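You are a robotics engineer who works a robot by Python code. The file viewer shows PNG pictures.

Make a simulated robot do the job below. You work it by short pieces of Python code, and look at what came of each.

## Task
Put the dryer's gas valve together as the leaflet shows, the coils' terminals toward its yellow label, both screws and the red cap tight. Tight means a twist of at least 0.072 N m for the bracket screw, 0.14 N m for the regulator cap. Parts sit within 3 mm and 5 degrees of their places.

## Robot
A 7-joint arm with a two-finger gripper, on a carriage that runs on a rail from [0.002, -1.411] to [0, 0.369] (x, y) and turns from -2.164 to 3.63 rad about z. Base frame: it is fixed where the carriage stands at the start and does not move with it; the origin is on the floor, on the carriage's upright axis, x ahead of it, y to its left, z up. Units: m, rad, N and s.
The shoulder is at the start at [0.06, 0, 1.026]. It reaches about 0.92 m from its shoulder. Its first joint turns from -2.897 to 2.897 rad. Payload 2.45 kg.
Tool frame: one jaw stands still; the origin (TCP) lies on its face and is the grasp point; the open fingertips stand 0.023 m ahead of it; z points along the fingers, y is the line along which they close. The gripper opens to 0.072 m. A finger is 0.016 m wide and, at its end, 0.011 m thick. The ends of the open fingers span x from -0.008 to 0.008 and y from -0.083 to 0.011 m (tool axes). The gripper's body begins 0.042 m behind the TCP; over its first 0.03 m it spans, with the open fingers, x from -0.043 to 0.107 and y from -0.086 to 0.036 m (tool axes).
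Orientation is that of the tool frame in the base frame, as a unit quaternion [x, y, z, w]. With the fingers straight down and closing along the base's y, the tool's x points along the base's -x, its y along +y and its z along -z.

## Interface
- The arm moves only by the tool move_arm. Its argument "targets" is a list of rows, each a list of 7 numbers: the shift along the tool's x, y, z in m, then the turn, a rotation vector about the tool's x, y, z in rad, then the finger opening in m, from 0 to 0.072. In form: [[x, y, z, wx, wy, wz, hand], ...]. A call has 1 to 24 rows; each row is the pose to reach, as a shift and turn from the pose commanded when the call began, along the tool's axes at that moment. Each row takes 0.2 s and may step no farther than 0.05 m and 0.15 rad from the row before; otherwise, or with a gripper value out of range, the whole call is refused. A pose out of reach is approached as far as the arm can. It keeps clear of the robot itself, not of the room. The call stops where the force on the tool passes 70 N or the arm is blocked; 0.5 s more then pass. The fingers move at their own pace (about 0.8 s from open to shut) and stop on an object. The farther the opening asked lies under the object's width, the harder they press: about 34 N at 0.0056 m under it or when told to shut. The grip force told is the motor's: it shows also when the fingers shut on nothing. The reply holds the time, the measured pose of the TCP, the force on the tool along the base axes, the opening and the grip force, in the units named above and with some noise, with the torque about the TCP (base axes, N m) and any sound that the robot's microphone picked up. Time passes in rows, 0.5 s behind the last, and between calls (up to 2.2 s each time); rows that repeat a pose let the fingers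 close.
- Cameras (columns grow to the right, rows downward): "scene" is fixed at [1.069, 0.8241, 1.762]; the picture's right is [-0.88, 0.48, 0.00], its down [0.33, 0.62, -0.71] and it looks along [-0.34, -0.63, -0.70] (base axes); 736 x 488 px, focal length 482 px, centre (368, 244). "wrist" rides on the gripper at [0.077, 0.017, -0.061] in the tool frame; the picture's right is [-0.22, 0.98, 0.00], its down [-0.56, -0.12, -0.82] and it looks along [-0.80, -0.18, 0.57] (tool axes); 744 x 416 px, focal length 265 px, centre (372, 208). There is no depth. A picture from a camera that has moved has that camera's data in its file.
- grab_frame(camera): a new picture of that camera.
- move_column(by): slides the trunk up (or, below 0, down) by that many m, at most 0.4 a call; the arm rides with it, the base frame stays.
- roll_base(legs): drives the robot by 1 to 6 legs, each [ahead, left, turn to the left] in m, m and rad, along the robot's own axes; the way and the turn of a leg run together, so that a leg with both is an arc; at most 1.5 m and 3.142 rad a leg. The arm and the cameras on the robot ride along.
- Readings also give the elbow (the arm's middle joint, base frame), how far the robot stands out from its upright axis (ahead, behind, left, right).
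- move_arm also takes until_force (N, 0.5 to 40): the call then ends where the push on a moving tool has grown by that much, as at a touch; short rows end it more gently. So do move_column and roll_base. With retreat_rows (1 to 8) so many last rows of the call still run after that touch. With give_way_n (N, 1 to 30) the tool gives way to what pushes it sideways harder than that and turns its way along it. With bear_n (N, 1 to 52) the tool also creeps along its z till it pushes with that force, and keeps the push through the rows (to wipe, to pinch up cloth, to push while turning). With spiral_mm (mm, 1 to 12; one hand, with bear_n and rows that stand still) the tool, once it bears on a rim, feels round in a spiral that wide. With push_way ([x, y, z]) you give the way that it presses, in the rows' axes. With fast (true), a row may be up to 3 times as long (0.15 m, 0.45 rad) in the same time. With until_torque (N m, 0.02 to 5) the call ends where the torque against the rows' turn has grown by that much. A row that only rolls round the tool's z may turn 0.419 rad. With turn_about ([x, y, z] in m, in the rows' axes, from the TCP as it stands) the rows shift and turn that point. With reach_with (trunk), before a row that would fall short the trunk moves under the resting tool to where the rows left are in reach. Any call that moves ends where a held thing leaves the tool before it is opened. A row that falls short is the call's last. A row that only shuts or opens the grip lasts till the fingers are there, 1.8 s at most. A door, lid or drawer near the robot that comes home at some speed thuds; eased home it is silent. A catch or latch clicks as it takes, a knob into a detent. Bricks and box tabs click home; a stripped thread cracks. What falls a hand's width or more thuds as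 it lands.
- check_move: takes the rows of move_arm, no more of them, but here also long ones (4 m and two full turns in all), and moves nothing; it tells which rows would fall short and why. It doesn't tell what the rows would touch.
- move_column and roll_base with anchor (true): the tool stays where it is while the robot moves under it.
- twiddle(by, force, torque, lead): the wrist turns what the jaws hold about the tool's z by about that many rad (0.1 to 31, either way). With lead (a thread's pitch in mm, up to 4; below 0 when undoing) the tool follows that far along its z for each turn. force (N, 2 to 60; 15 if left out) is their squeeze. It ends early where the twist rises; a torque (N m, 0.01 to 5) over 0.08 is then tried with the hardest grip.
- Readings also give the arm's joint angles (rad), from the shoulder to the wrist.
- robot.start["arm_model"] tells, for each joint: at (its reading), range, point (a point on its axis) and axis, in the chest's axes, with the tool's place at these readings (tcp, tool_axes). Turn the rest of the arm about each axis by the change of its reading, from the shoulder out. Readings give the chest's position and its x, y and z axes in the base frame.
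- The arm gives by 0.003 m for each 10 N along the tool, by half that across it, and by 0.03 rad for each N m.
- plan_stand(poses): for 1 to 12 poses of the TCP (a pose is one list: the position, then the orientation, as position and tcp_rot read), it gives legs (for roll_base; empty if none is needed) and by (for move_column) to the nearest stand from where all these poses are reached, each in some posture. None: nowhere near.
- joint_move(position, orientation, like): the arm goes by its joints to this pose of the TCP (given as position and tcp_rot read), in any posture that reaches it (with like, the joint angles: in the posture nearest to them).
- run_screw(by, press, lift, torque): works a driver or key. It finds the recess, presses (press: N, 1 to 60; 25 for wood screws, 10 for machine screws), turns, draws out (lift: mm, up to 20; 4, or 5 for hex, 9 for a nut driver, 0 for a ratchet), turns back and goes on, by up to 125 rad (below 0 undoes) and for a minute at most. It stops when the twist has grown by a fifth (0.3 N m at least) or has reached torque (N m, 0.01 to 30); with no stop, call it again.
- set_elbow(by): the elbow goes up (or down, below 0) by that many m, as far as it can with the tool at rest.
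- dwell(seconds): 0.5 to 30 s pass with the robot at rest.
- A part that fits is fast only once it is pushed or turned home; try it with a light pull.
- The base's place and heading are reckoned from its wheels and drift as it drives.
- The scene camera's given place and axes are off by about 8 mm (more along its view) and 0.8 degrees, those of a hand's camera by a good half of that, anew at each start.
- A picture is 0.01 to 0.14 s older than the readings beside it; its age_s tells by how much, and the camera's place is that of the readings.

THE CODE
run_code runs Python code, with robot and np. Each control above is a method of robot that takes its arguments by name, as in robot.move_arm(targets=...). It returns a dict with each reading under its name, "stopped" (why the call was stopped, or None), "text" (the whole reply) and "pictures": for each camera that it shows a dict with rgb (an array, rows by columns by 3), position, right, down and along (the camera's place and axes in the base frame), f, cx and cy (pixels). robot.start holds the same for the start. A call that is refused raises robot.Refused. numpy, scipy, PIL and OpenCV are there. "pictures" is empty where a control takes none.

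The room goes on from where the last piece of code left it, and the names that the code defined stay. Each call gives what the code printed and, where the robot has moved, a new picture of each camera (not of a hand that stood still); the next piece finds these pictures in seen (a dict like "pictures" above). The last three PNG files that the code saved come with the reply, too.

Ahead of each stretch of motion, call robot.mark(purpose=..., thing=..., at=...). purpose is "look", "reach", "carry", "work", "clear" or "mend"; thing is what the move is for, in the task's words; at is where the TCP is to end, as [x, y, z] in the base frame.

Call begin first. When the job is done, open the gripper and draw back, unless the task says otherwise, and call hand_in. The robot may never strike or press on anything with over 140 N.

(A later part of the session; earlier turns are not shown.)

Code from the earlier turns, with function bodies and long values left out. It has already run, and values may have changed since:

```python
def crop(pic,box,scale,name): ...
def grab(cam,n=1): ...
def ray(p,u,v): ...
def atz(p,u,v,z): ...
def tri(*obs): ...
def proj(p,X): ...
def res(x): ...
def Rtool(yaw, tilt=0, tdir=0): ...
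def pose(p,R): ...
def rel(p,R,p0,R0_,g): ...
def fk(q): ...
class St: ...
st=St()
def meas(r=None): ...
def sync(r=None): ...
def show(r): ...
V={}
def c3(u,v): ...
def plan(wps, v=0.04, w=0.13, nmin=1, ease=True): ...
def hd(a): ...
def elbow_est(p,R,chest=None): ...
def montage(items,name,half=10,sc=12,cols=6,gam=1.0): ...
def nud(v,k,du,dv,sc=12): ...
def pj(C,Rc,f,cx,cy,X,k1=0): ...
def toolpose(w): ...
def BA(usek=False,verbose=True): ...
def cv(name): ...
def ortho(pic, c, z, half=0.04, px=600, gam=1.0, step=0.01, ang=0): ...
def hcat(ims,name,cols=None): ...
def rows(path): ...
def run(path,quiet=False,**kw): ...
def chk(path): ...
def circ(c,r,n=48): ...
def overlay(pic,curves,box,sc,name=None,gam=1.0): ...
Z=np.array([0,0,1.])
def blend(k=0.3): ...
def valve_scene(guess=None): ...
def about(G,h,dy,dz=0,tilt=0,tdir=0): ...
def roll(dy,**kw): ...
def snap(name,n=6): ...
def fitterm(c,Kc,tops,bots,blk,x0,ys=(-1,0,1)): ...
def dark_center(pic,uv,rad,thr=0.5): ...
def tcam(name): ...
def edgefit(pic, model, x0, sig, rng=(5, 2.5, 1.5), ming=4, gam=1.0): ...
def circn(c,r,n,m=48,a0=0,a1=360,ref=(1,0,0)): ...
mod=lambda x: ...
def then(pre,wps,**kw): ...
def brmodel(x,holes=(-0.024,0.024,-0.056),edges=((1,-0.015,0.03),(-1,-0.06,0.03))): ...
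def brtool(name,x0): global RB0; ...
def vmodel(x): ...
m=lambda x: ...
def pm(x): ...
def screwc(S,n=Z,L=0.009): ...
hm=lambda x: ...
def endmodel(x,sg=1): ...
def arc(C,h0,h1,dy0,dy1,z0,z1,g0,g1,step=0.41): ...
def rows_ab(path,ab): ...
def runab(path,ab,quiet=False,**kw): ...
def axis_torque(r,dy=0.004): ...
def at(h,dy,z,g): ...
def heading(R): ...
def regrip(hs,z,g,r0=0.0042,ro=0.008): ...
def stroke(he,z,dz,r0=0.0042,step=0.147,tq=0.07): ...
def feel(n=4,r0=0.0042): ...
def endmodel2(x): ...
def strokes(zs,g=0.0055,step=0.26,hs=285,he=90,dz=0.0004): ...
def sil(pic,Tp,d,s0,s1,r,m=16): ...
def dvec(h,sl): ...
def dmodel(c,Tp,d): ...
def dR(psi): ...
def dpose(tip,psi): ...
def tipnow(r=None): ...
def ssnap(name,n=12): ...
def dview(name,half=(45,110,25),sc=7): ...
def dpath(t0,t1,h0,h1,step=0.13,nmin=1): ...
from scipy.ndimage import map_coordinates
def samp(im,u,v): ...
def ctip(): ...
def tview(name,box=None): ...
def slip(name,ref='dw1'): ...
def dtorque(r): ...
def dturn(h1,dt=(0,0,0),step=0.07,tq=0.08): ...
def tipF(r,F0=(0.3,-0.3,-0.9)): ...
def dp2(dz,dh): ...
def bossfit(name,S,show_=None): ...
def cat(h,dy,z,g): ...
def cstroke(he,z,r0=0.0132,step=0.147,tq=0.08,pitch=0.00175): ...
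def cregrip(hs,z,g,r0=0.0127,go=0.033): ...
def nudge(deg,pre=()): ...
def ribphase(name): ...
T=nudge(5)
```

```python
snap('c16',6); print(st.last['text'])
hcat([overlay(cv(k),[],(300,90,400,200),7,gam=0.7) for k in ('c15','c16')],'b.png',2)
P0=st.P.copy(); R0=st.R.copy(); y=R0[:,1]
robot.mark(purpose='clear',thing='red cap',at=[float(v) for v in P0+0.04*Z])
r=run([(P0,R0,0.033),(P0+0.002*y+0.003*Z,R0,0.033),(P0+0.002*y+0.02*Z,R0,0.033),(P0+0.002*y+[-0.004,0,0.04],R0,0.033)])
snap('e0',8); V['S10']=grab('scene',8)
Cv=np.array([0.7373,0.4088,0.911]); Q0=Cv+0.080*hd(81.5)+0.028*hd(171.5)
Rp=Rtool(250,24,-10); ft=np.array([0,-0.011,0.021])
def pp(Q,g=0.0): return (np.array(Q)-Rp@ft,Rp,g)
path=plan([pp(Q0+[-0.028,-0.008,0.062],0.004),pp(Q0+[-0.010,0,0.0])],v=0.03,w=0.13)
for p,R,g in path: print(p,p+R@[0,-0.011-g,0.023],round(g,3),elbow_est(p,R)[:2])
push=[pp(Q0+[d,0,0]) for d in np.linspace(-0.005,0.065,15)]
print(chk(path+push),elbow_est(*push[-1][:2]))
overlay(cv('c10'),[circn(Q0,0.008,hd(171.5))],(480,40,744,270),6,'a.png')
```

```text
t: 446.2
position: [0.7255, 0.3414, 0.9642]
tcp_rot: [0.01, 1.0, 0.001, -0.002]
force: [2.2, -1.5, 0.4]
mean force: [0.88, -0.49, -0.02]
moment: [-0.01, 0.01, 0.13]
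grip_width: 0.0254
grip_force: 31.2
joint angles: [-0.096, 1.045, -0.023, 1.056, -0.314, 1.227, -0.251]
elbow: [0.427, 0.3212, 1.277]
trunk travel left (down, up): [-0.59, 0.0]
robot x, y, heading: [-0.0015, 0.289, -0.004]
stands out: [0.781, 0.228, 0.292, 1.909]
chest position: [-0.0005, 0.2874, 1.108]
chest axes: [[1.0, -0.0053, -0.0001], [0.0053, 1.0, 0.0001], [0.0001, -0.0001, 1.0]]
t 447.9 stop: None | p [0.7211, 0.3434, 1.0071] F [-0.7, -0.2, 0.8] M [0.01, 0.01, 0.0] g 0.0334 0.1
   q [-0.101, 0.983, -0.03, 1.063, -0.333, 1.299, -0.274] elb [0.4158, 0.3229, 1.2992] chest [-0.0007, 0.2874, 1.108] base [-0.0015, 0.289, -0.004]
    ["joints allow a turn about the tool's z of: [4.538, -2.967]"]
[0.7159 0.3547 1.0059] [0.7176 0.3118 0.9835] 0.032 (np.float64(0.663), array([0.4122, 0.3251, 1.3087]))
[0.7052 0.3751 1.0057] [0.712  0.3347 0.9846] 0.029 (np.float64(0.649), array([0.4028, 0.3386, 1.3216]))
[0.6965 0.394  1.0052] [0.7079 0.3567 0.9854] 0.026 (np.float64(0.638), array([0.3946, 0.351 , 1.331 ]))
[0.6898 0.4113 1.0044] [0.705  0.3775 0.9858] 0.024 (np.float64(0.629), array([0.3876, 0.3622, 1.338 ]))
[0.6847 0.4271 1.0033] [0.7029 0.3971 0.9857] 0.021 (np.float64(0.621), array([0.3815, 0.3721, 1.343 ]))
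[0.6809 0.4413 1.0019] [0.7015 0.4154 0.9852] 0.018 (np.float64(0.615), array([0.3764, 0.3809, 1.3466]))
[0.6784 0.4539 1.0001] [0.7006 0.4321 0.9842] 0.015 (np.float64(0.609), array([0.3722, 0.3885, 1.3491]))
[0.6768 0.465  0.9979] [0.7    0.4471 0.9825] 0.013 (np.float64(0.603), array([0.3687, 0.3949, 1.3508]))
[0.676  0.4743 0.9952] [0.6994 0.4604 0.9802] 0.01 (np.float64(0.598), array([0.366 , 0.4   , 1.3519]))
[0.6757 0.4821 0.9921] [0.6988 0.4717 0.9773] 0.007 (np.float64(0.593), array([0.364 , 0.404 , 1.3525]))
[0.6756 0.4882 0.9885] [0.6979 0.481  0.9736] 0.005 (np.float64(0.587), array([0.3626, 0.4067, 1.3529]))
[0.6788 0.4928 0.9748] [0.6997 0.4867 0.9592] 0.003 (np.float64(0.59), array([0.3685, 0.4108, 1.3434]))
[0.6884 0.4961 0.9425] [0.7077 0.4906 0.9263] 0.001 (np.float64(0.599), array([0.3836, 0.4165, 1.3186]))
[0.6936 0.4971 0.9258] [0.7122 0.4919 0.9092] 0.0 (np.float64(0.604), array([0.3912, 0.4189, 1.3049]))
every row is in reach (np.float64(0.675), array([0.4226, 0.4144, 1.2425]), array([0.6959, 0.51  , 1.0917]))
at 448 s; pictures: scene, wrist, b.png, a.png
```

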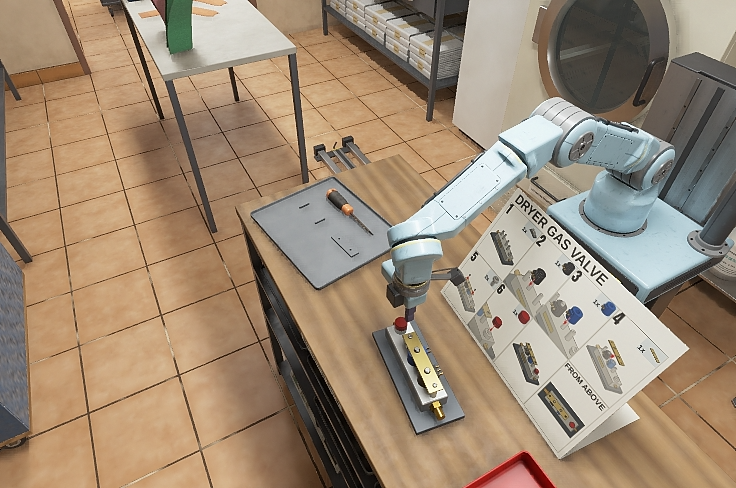

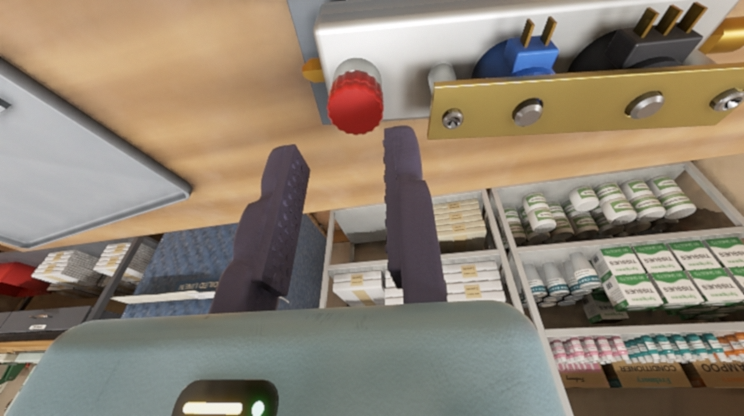

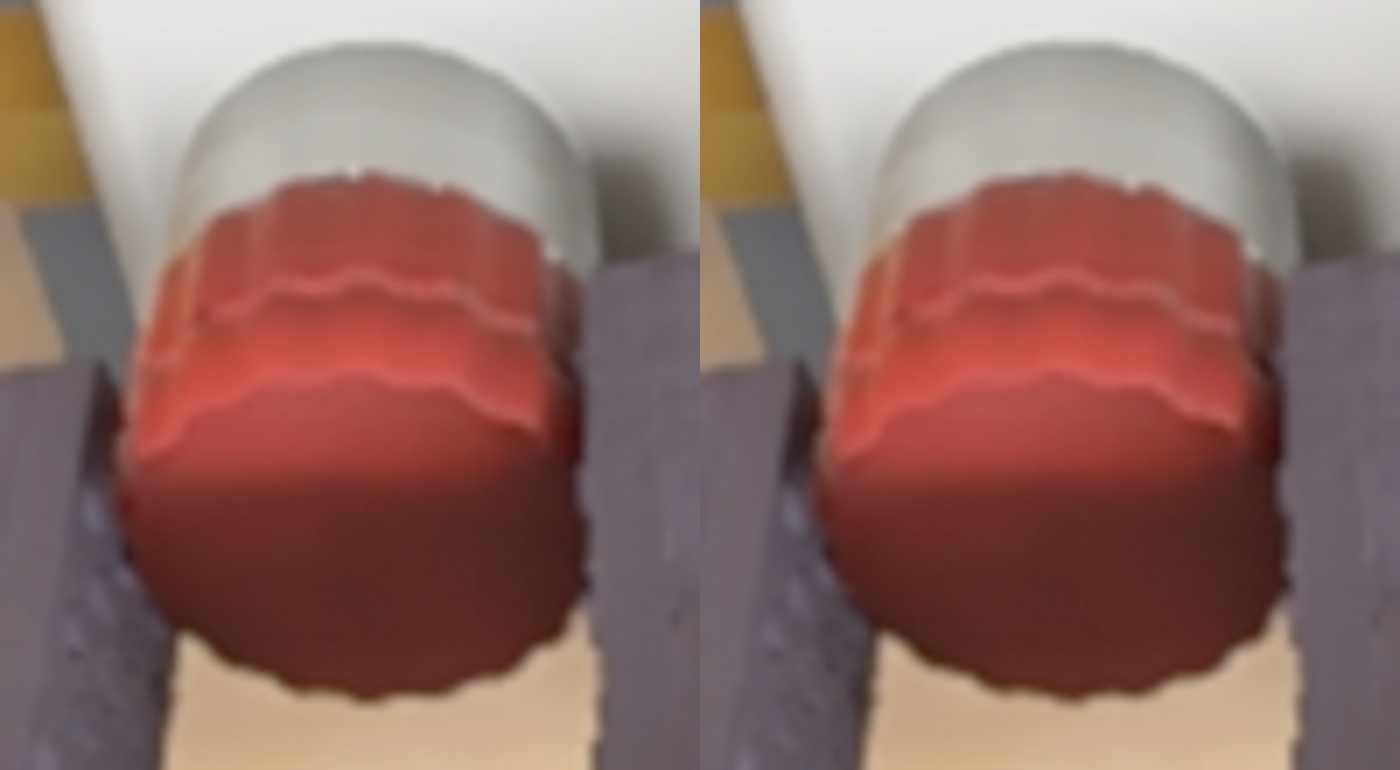

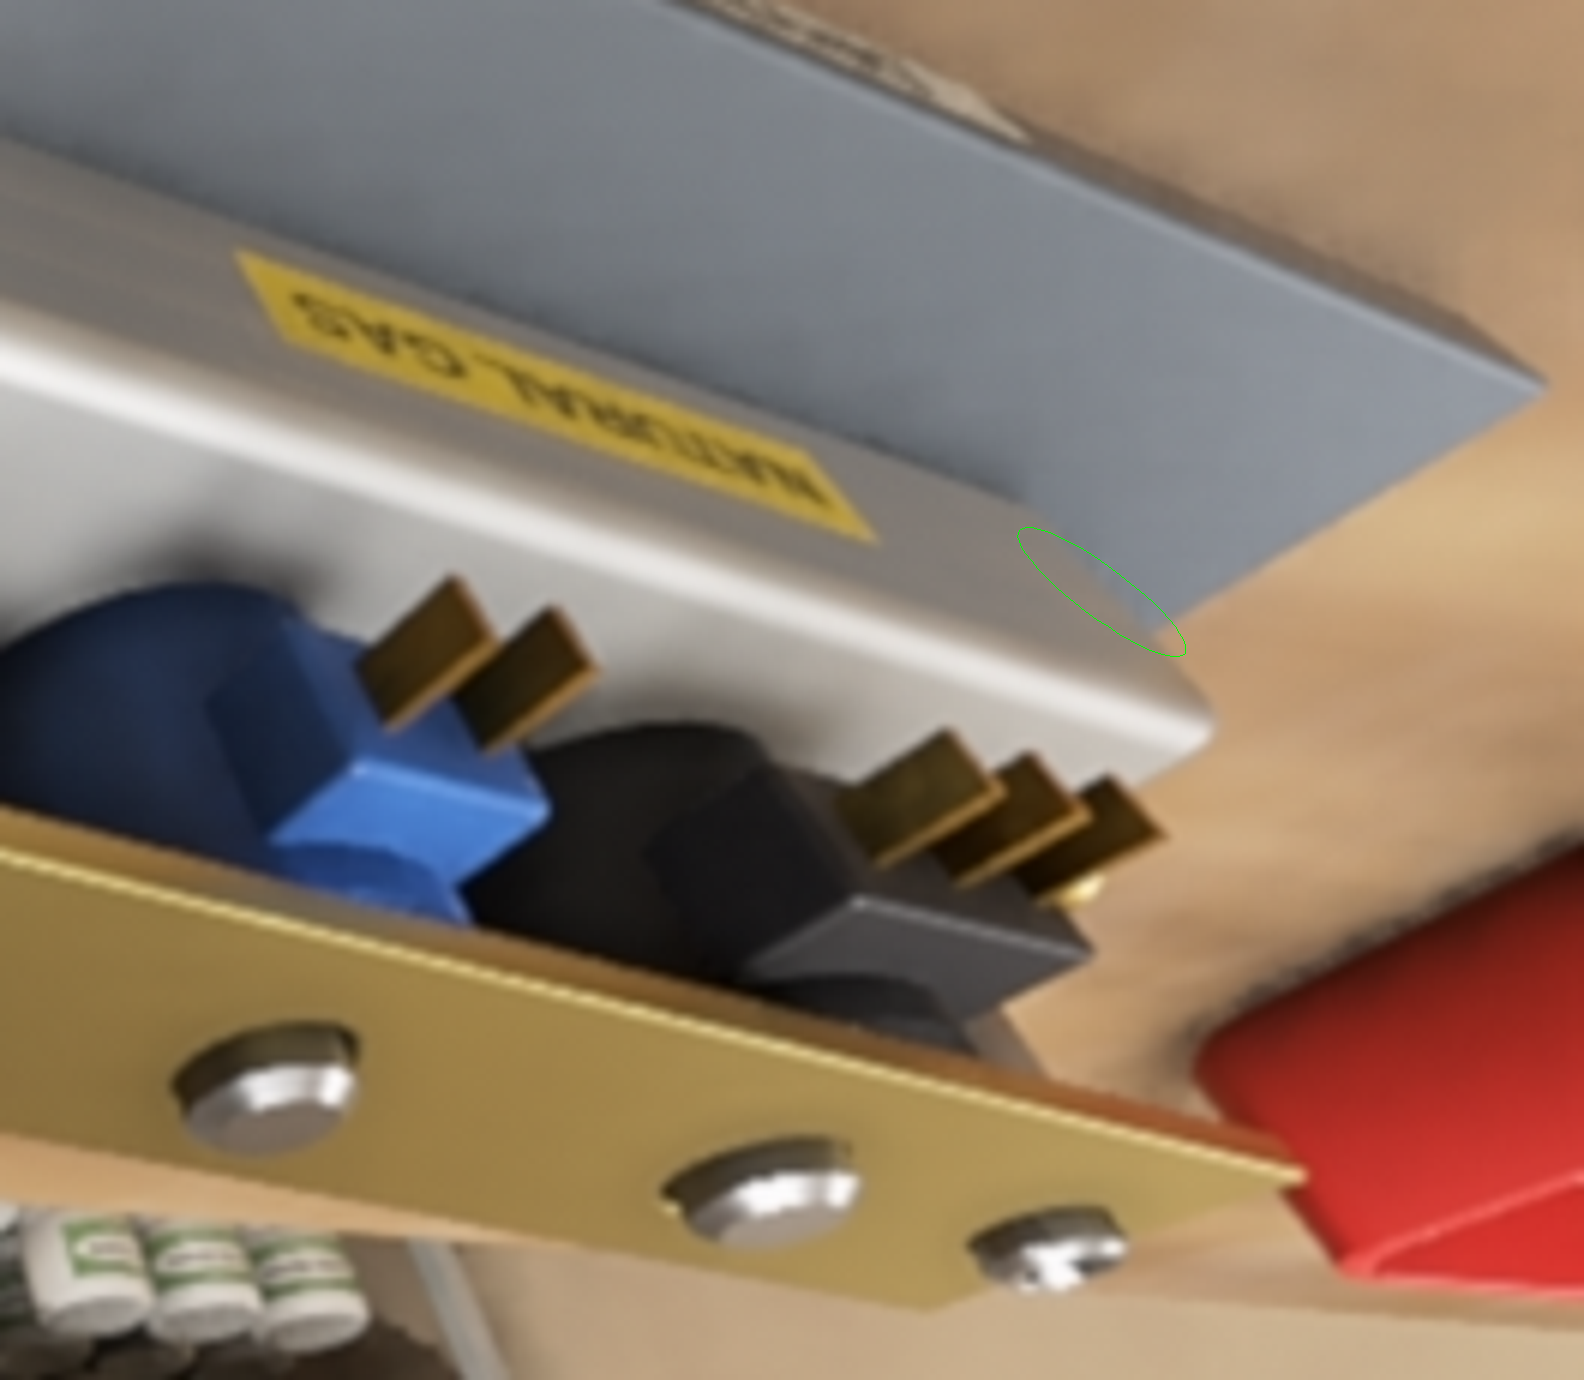

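```python
c=cv('c10'); u=hd(81.5); n=hd(171.5)
def loc(X): d=np.array(X)-Cv; return np.array([d@u,d@n,X[2]]).round(4)
px=lambda x,y:(480+x/6,40+y/6)
print('body corner',loc(atz(c,*px(1213,733),0.9255)),'plate corner',loc(atz(c,*px(1548,390),0.893)))
s=cv(V['S10'])
for z in (0.940,0.943,0.946): print(z,'term tips',[loc(atz(c,*px(*p),z)) for p in [(498,645),(598,668),(1005,792),(1090,815),(1167,835)]])
for z in (0.946,0.948): print('blocks',[loc(atz(c,*px(*p),z)) for p in [(358,765),(549,805),(856,900),(1093,952)]])
hcat([ortho(cv('e0'),[0.73,0.43],0.943,half=0.06,px=850,ang=81.5,gam=0.6),ortho(cv('c10'),[0.73,0.45],0.926,half=0.06,px=850,ang=81.5,gam=0.8)],'a.png')
s0=cv(V['S']) if V['S']['f']>400 else None
hcat([ortho(cv(robot.start['pictures']['scene']),[0.76,0.41],0.893,half=0.17,px=800,step=0.05),ortho(s,[0.76,0.41],0.893,half=0.17,px=800,step=0.05)],'b.png')
```

```text
body corner [0.0838 0.0261 0.9255] plate corner [0.1201 0.0488 0.893 ]
0.94 term tips [array([0.0009, 0.024 , 0.94  ]), array([0.0092, 0.0245, 0.94  ]), array([0.0496, 0.0242, 0.94  ]), array([0.0586, 0.0243, 0.94  ]), array([0.067 , 0.0246, 0.94  ])]
0.943 term tips [array([-0.0026,  0.0258,  0.943 ]), array([0.0054, 0.0262, 0.943 ]), array([0.0443, 0.0259, 0.943 ]), array([0.053 , 0.0261, 0.943 ]), array([0.061 , 0.0263, 0.943 ])]
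0.946 term tips [array([-0.0061,  0.0275,  0.946 ]), array([0.0016, 0.028 , 0.946 ]), array([0.039 , 0.0277, 0.946 ]), array([0.0474, 0.0278, 0.946 ]), array([0.0551, 0.028 , 0.946 ])]
blocks [array([-0.0059,  0.0162,  0.946 ]), array([0.0101, 0.0171, 0.946 ]), array([0.0416, 0.0159, 0.946 ]), array([0.0662, 0.0168, 0.946 ])]
blocks [array([-0.0082,  0.0177,  0.948 ]), array([0.0073, 0.0185, 0.948 ]), array([0.038 , 0.0174, 0.948 ]), array([0.062 , 0.0183, 0.948 ])]
at 448 s; pictures: a.png, b.png
```

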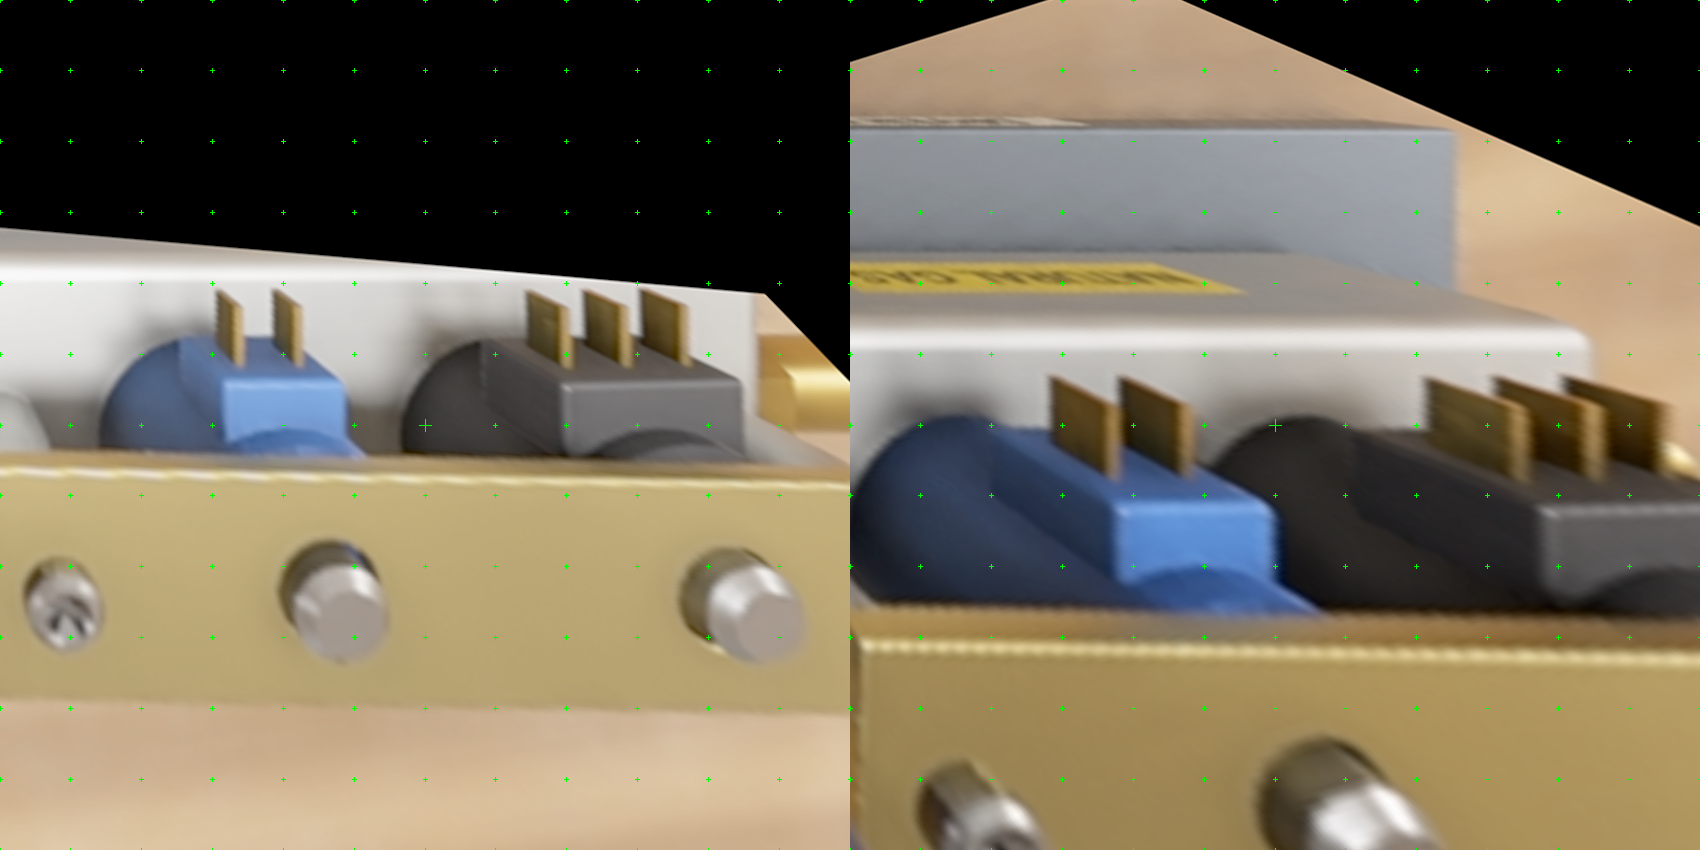

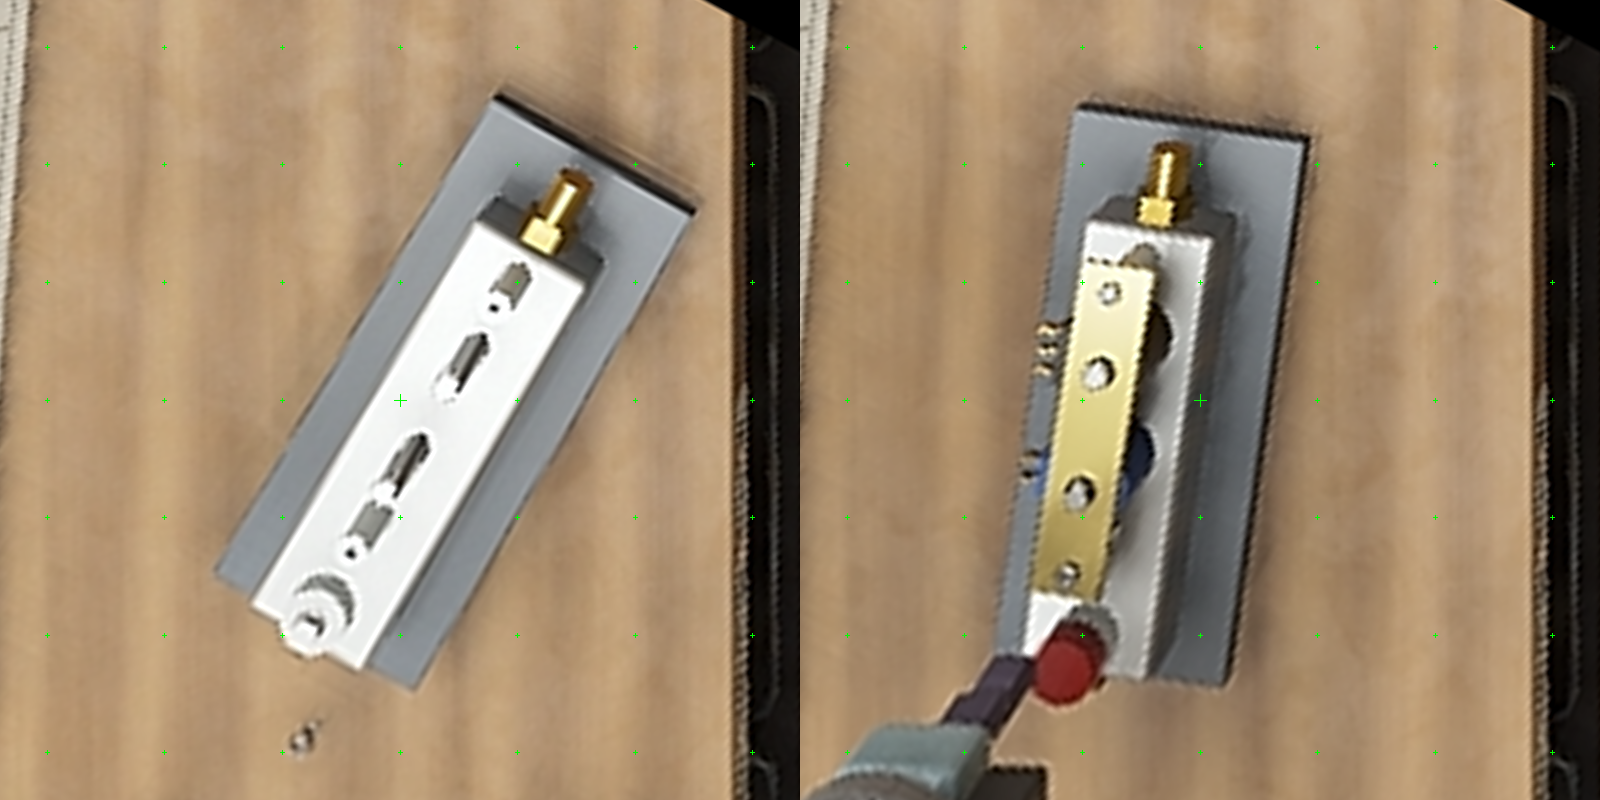

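```python
Q0=Cv+0.062*u+0.028*n+[0,0,0.001]
path=plan([pp(Q0+[-0.028,-0.006,0.062],0.004),pp(Q0+[-0.009,0,0.0])],v=0.03,w=0.13)
robot.mark(purpose='reach',thing='gas valve',at=[float(v) for v in path[-1][0]])
r=run(path)
if not r['stopped'] and np.linalg.norm(r['force'])<4:
    push=[pp(Q0+[d,0,0]) for d in np.linspace(-0.004,0.060,14)]
    robot.mark(purpose='work',thing='gas valve back to its first place',at=[float(v) for v in push[-1][0]])
    r=run(push,until_force=28)
V['S11']=grab('scene',8); snap('e1',6)
hcat([ortho(cv(robot.start['pictures']['scene']),[0.76,0.41],0.893,half=0.17,px=800,step=0.05),ortho(cv(V['S11']),[0.76,0.41],0.893,half=0.17,px=800,step=0.05)],'b.png')
```

```text
t 451.1 stop: None | p [0.6917, 0.4795, 0.9255] F [-0.2, -0.1, -0.4] M [0.02, 0.01, 0.03] g 0.0002 26.4
   q [-0.353, 0.955, 0.003, 1.471, -0.661, 0.464, -0.522] elb [0.391, 0.4071, 1.3137] chest [-0.0008, 0.2874, 1.1081] base [-0.0015, 0.289, -0.004]
    ["joints allow a turn about the tool's z of: [5.061, -2.793]"]
resync; off by [-0.0574 -0.0012 -0.0012]
t 452.6 stop: stopped in row 5: the force on the tool changed by as much as was asked; the commanded pose now lies on the row's line, as far along as the tool got | p [0.7035, 0.4781, 0.9256] F [0.1, -0.1, 0.1] M [0.02, 0.01, 0.02] g 0.0002 26.4
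   q [-0.328, 0.977, 0.031, 1.41, -0.66, 0.52, -0.572] elb [0.3987, 0.4022, 1.3024] chest [-0.0005, 0.2874, 1.108] base [-0.0015, 0.289, -0.004]
    ["joints allow a turn about the tool's z of: [5.061, -2.618]", "stopped in row 5: the force on the tool changed by as much as was asked; the commanded pose now lies on the row's line, as far along as the tool got"]
at 453 s; pictures: scene, wrist, b.png
```

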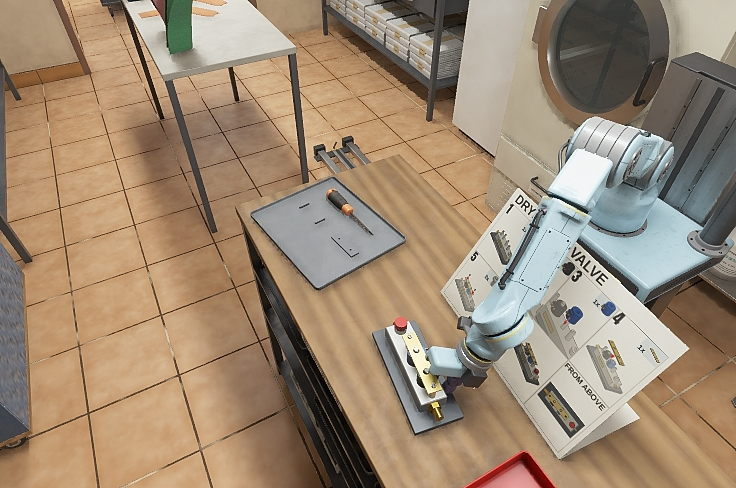

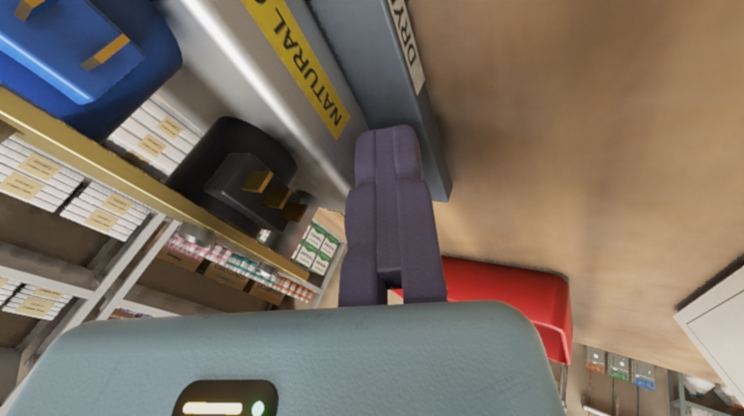

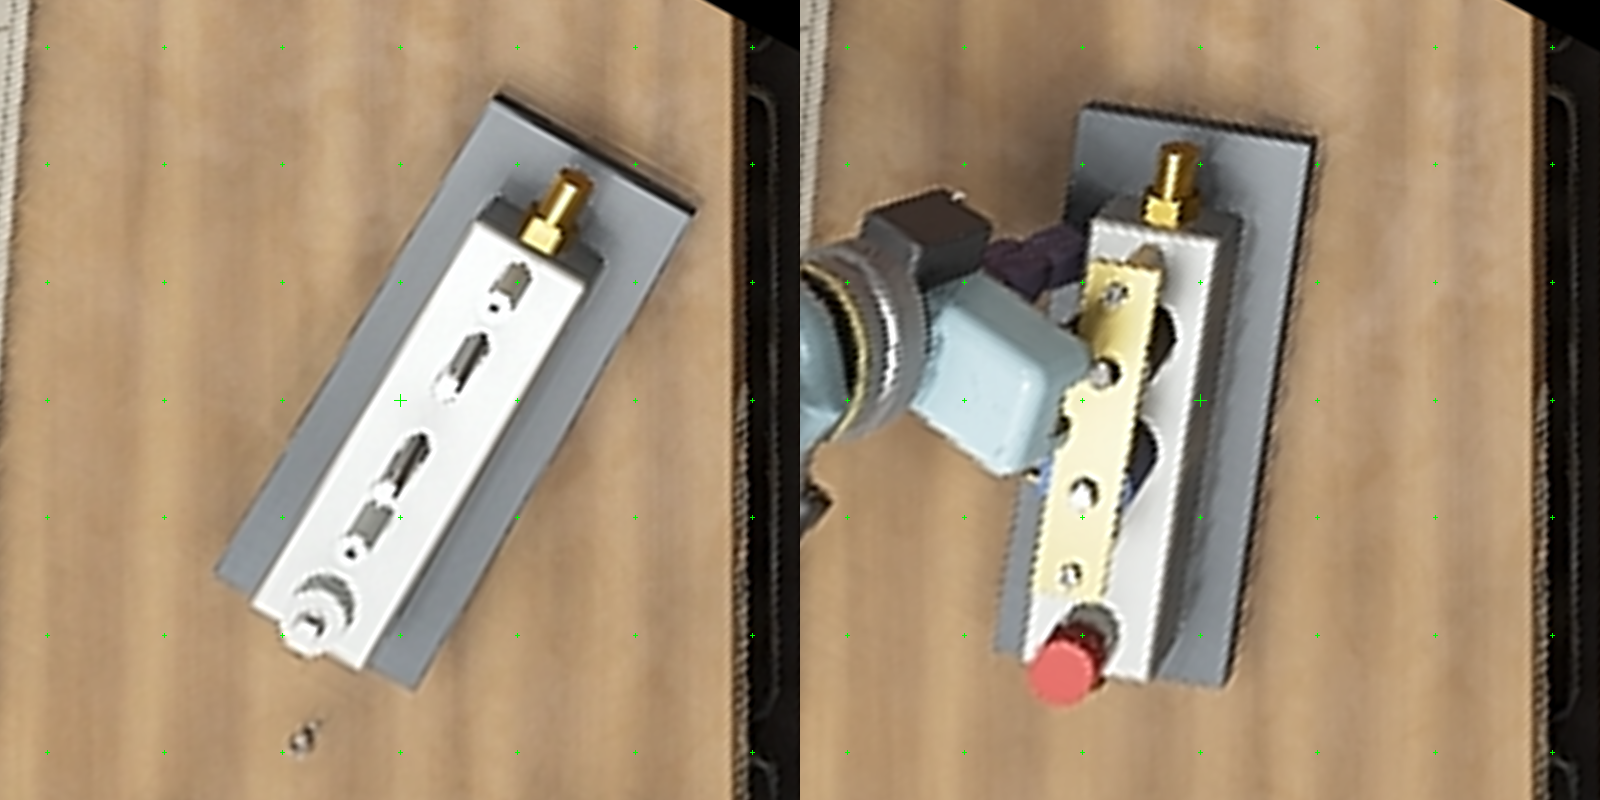

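```python
P0=st.P.copy(); ds=np.cumsum([0.0015,0.0015,0.002,0.002,0.0025,0.003]+[0.004]*10+[0.003,0.002])
push=[(P0+[d,0,0],st.R,0.0) for d in ds]
robot.mark(purpose='work',thing='gas valve back to its first place',at=[float(v) for v in push[-1][0]])
r=run(push,until_force=40)
V['S12']=grab('scene',8); snap('e2',6)
hcat([ortho(cv(robot.start['pictures']['scene']),[0.76,0.41],0.893,half=0.17,px=800,step=0.05),ortho(cv(V['S12']),[0.76,0.41],0.893,half=0.17,px=800,step=0.05)],'b.png')
```

```text
resync; off by [-0.0067  0.0038  0.0019]
t 456.6 stop: None | p [0.7543, 0.4819, 0.9275] F [-17.7, 3.3, 5.2] M [0.04, 0.28, -0.1] g 0.0002 25.9
   q [-0.281, 1.094, 0.094, 1.129, -0.66, 0.71, -0.747] elb [0.4229, 0.3928, 1.2583] chest [-0.0024, 0.2873, 1.1072] base [-0.0015, 0.289, -0.004]
    ["joints allow a turn about the tool's z of: [4.887, -2.443]"]
at 457 s; pictures: scene, wrist, b.png
```

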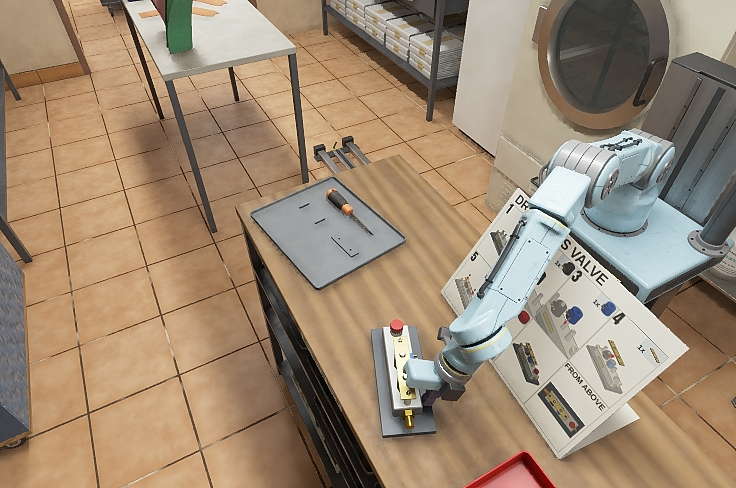

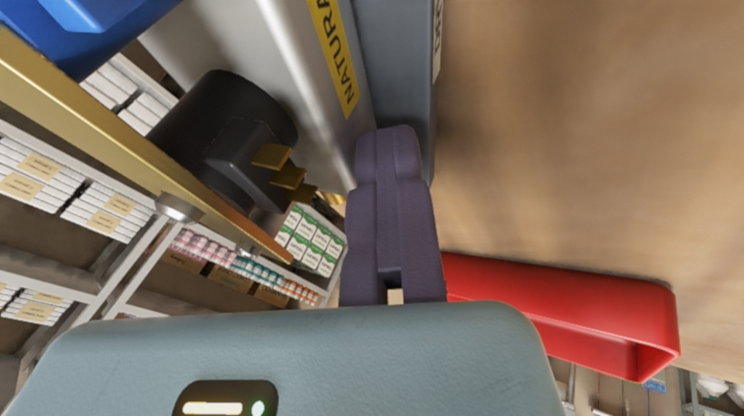

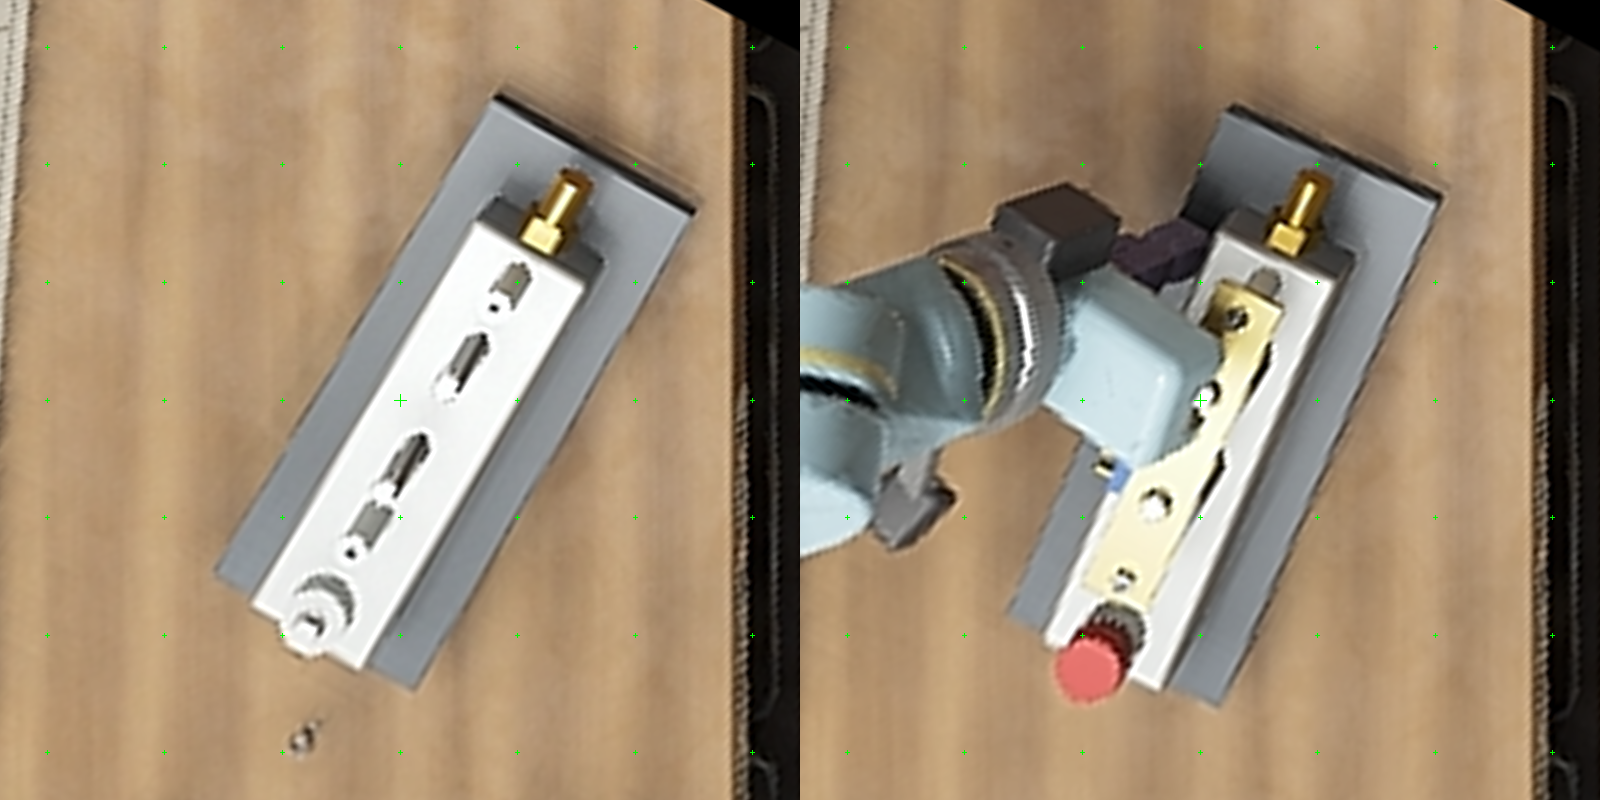

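```python
st.P,st.R,st.g=np.array(push[-1][0]),push[-1][1],0.0
P0=st.P.copy(); R0=st.R.copy()
pre=[(P0+[-0.009,0.002,0.001],R0,0.0),(P0+[-0.022,0.005,0.008],R0,0.0)]
path=then(pre,[(P0+[-0.042,0.004,0.075],R0,0.0),([0.70,0.46,1.085],Rtool(205,5,0),0.05)],v=0.035,w=0.13)
robot.mark(purpose='clear',thing='gas valve',at=[0.70,0.46,1.085])
r=run(path)
V['S13']=grab('scene',10); snap('e3',10)
s=cv(V['S13']); crop(s,(345,300,465,450),7,'b.png')
hcat([ortho(cv('e3'),[0.768,0.41],0.948,half=0.11,px=1500,ang=66.3,gam=0.7,step=0.05)],'a.png')
hcat([overlay(cv(robot.start['pictures']['scene']),[],(220,140,720,488),1.75),overlay(s,[],(220,140,720,488),1.75)],'c.png')
```

```text
t 459.4 stop: None | p [0.7003, 0.4605, 1.0872] F [-0.9, 0.4, -0.8] M [-0.02, 0.06, -0.01] g 0.0504 0.1
   q [-0.25, 0.857, 0.056, 1.07, -0.449, 1.34, -0.508] elb [0.3816, 0.369, 1.3427] chest [-0.0, 0.2862, 1.107] base [-0.0015, 0.289, -0.004]
    ["joints allow a turn about the tool's z of: [4.887, -2.793]"]
at 459 s; pictures: scene, wrist, b.png, a.png, c.png
```

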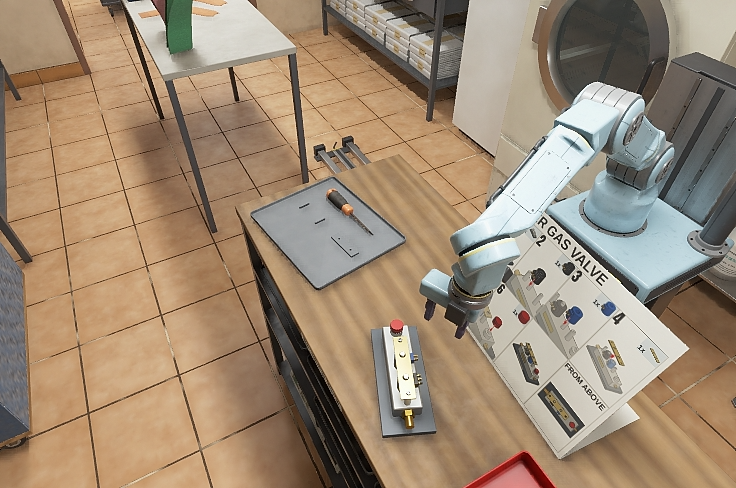

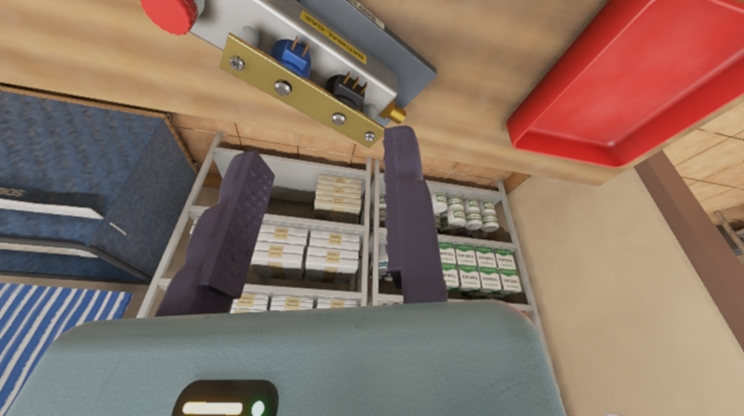

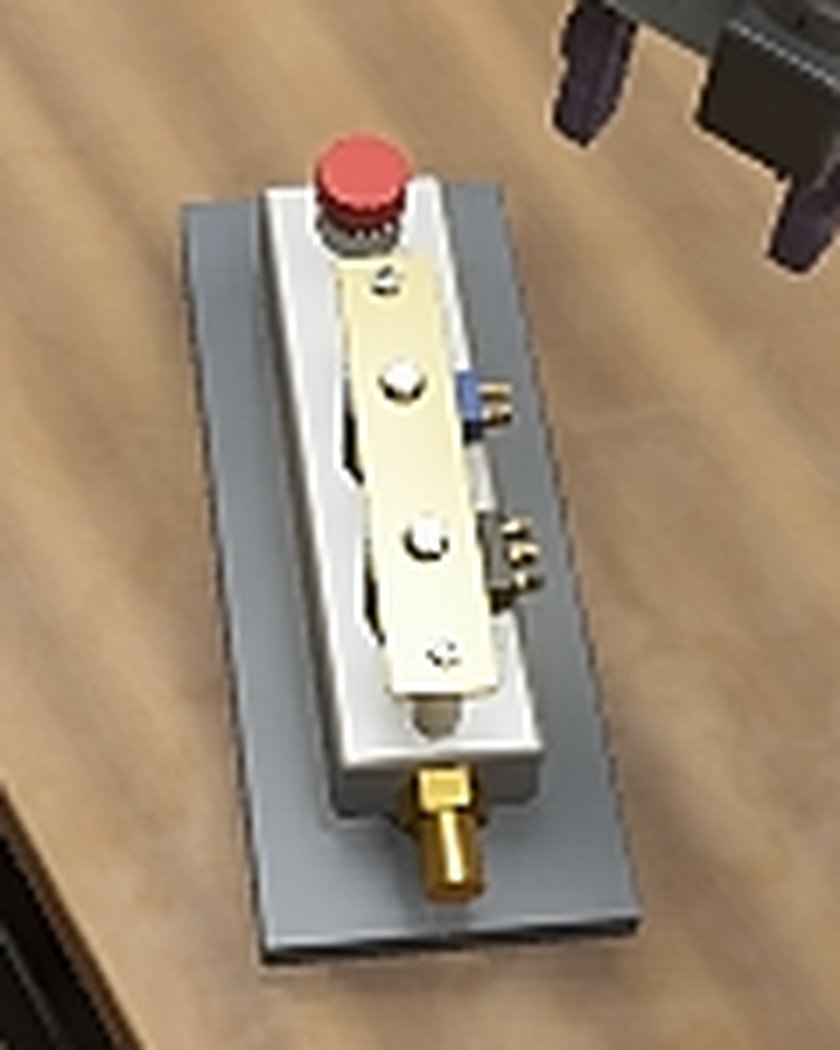

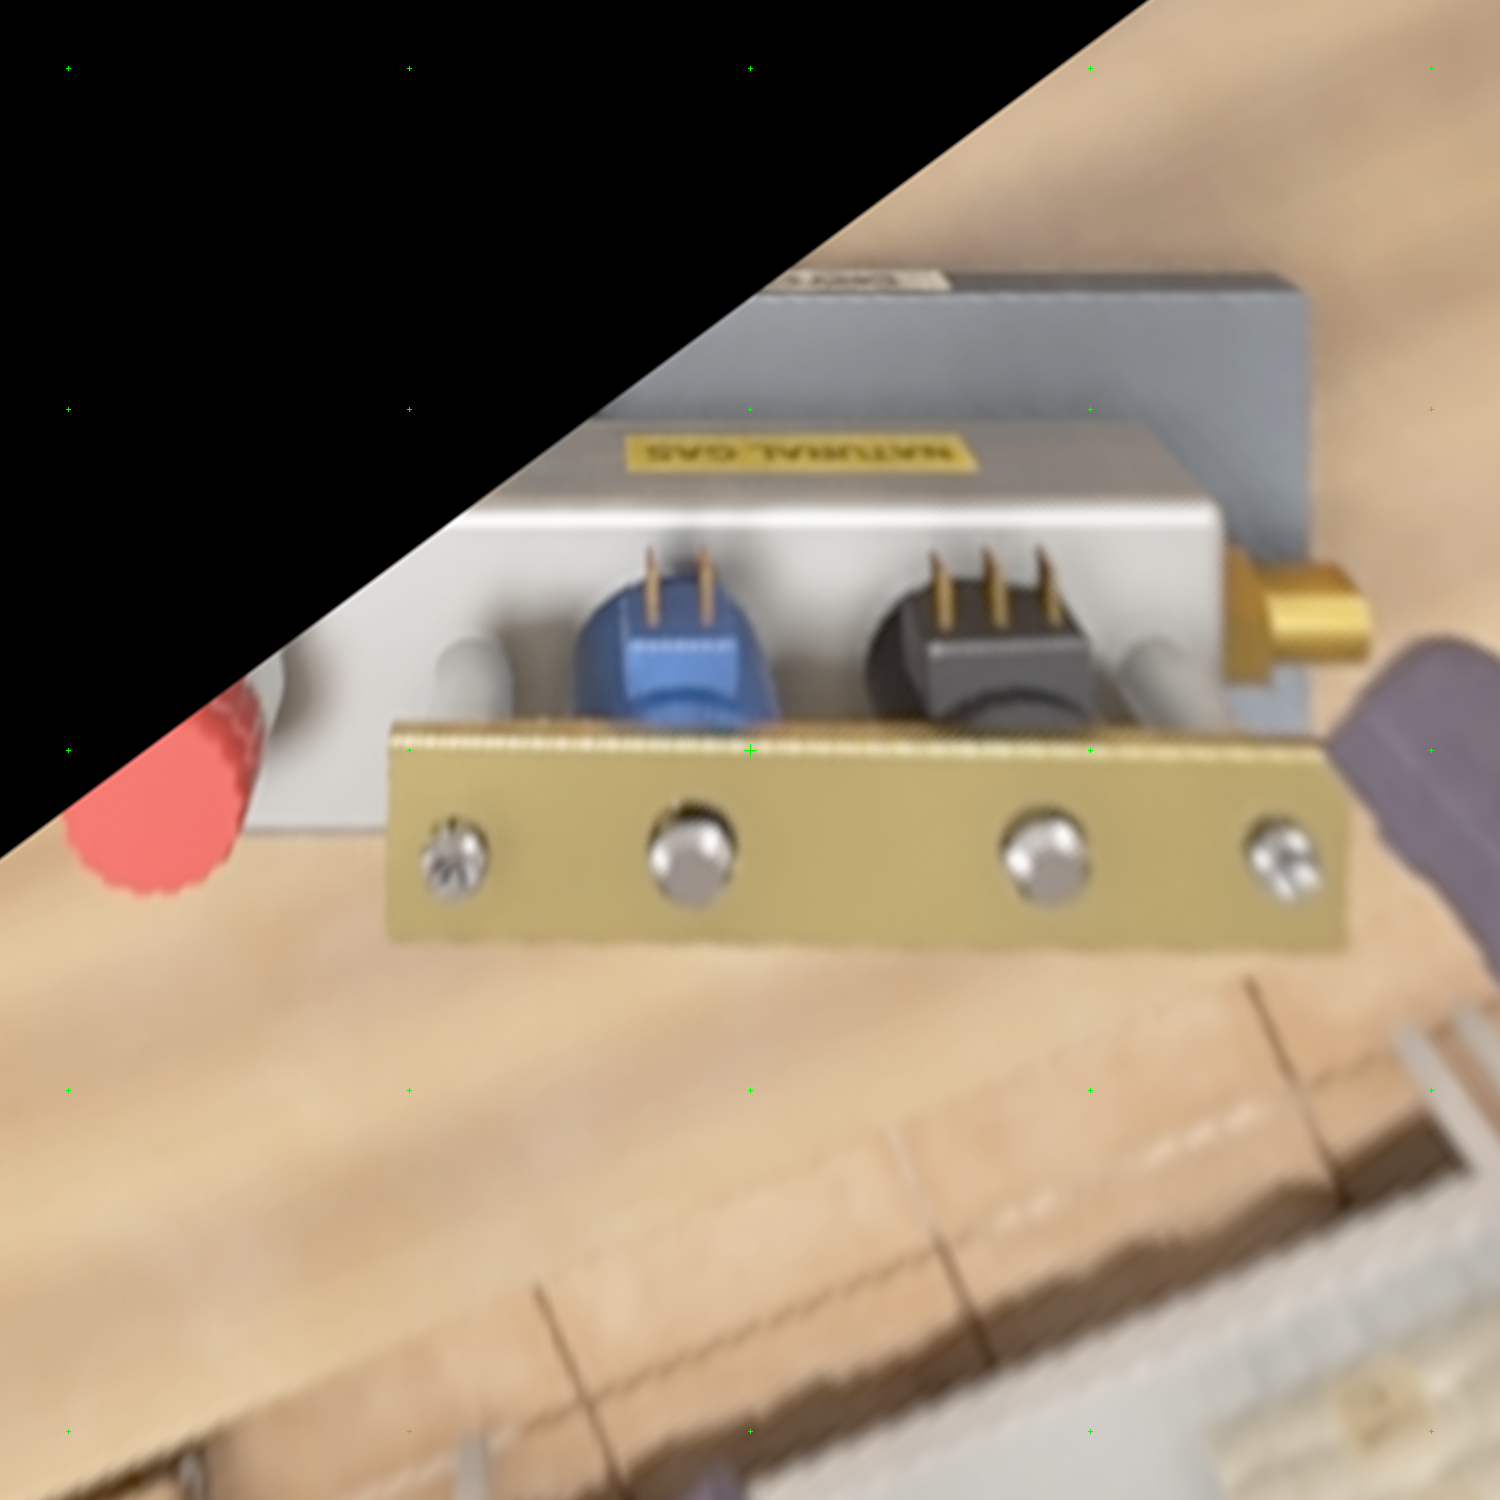

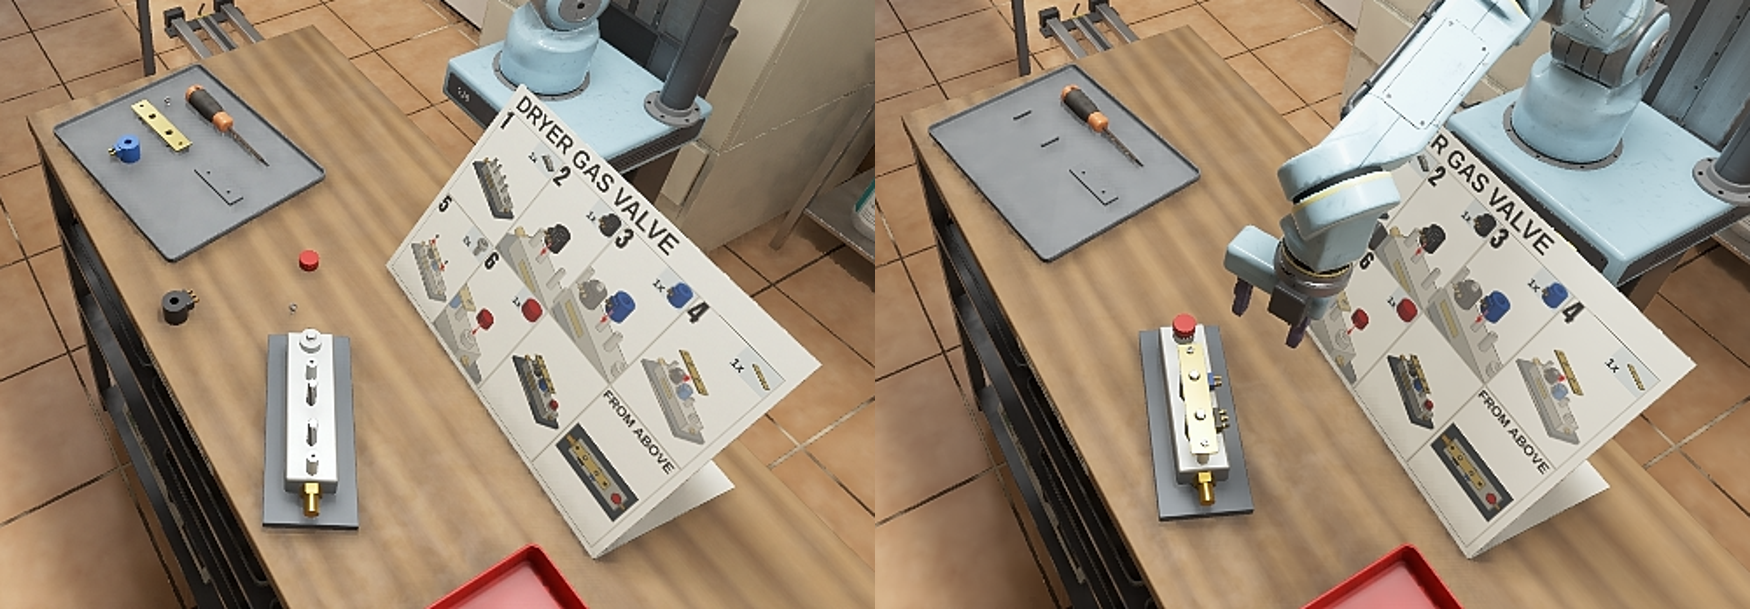

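Request:
hand_in()

```text
Handed in.
```

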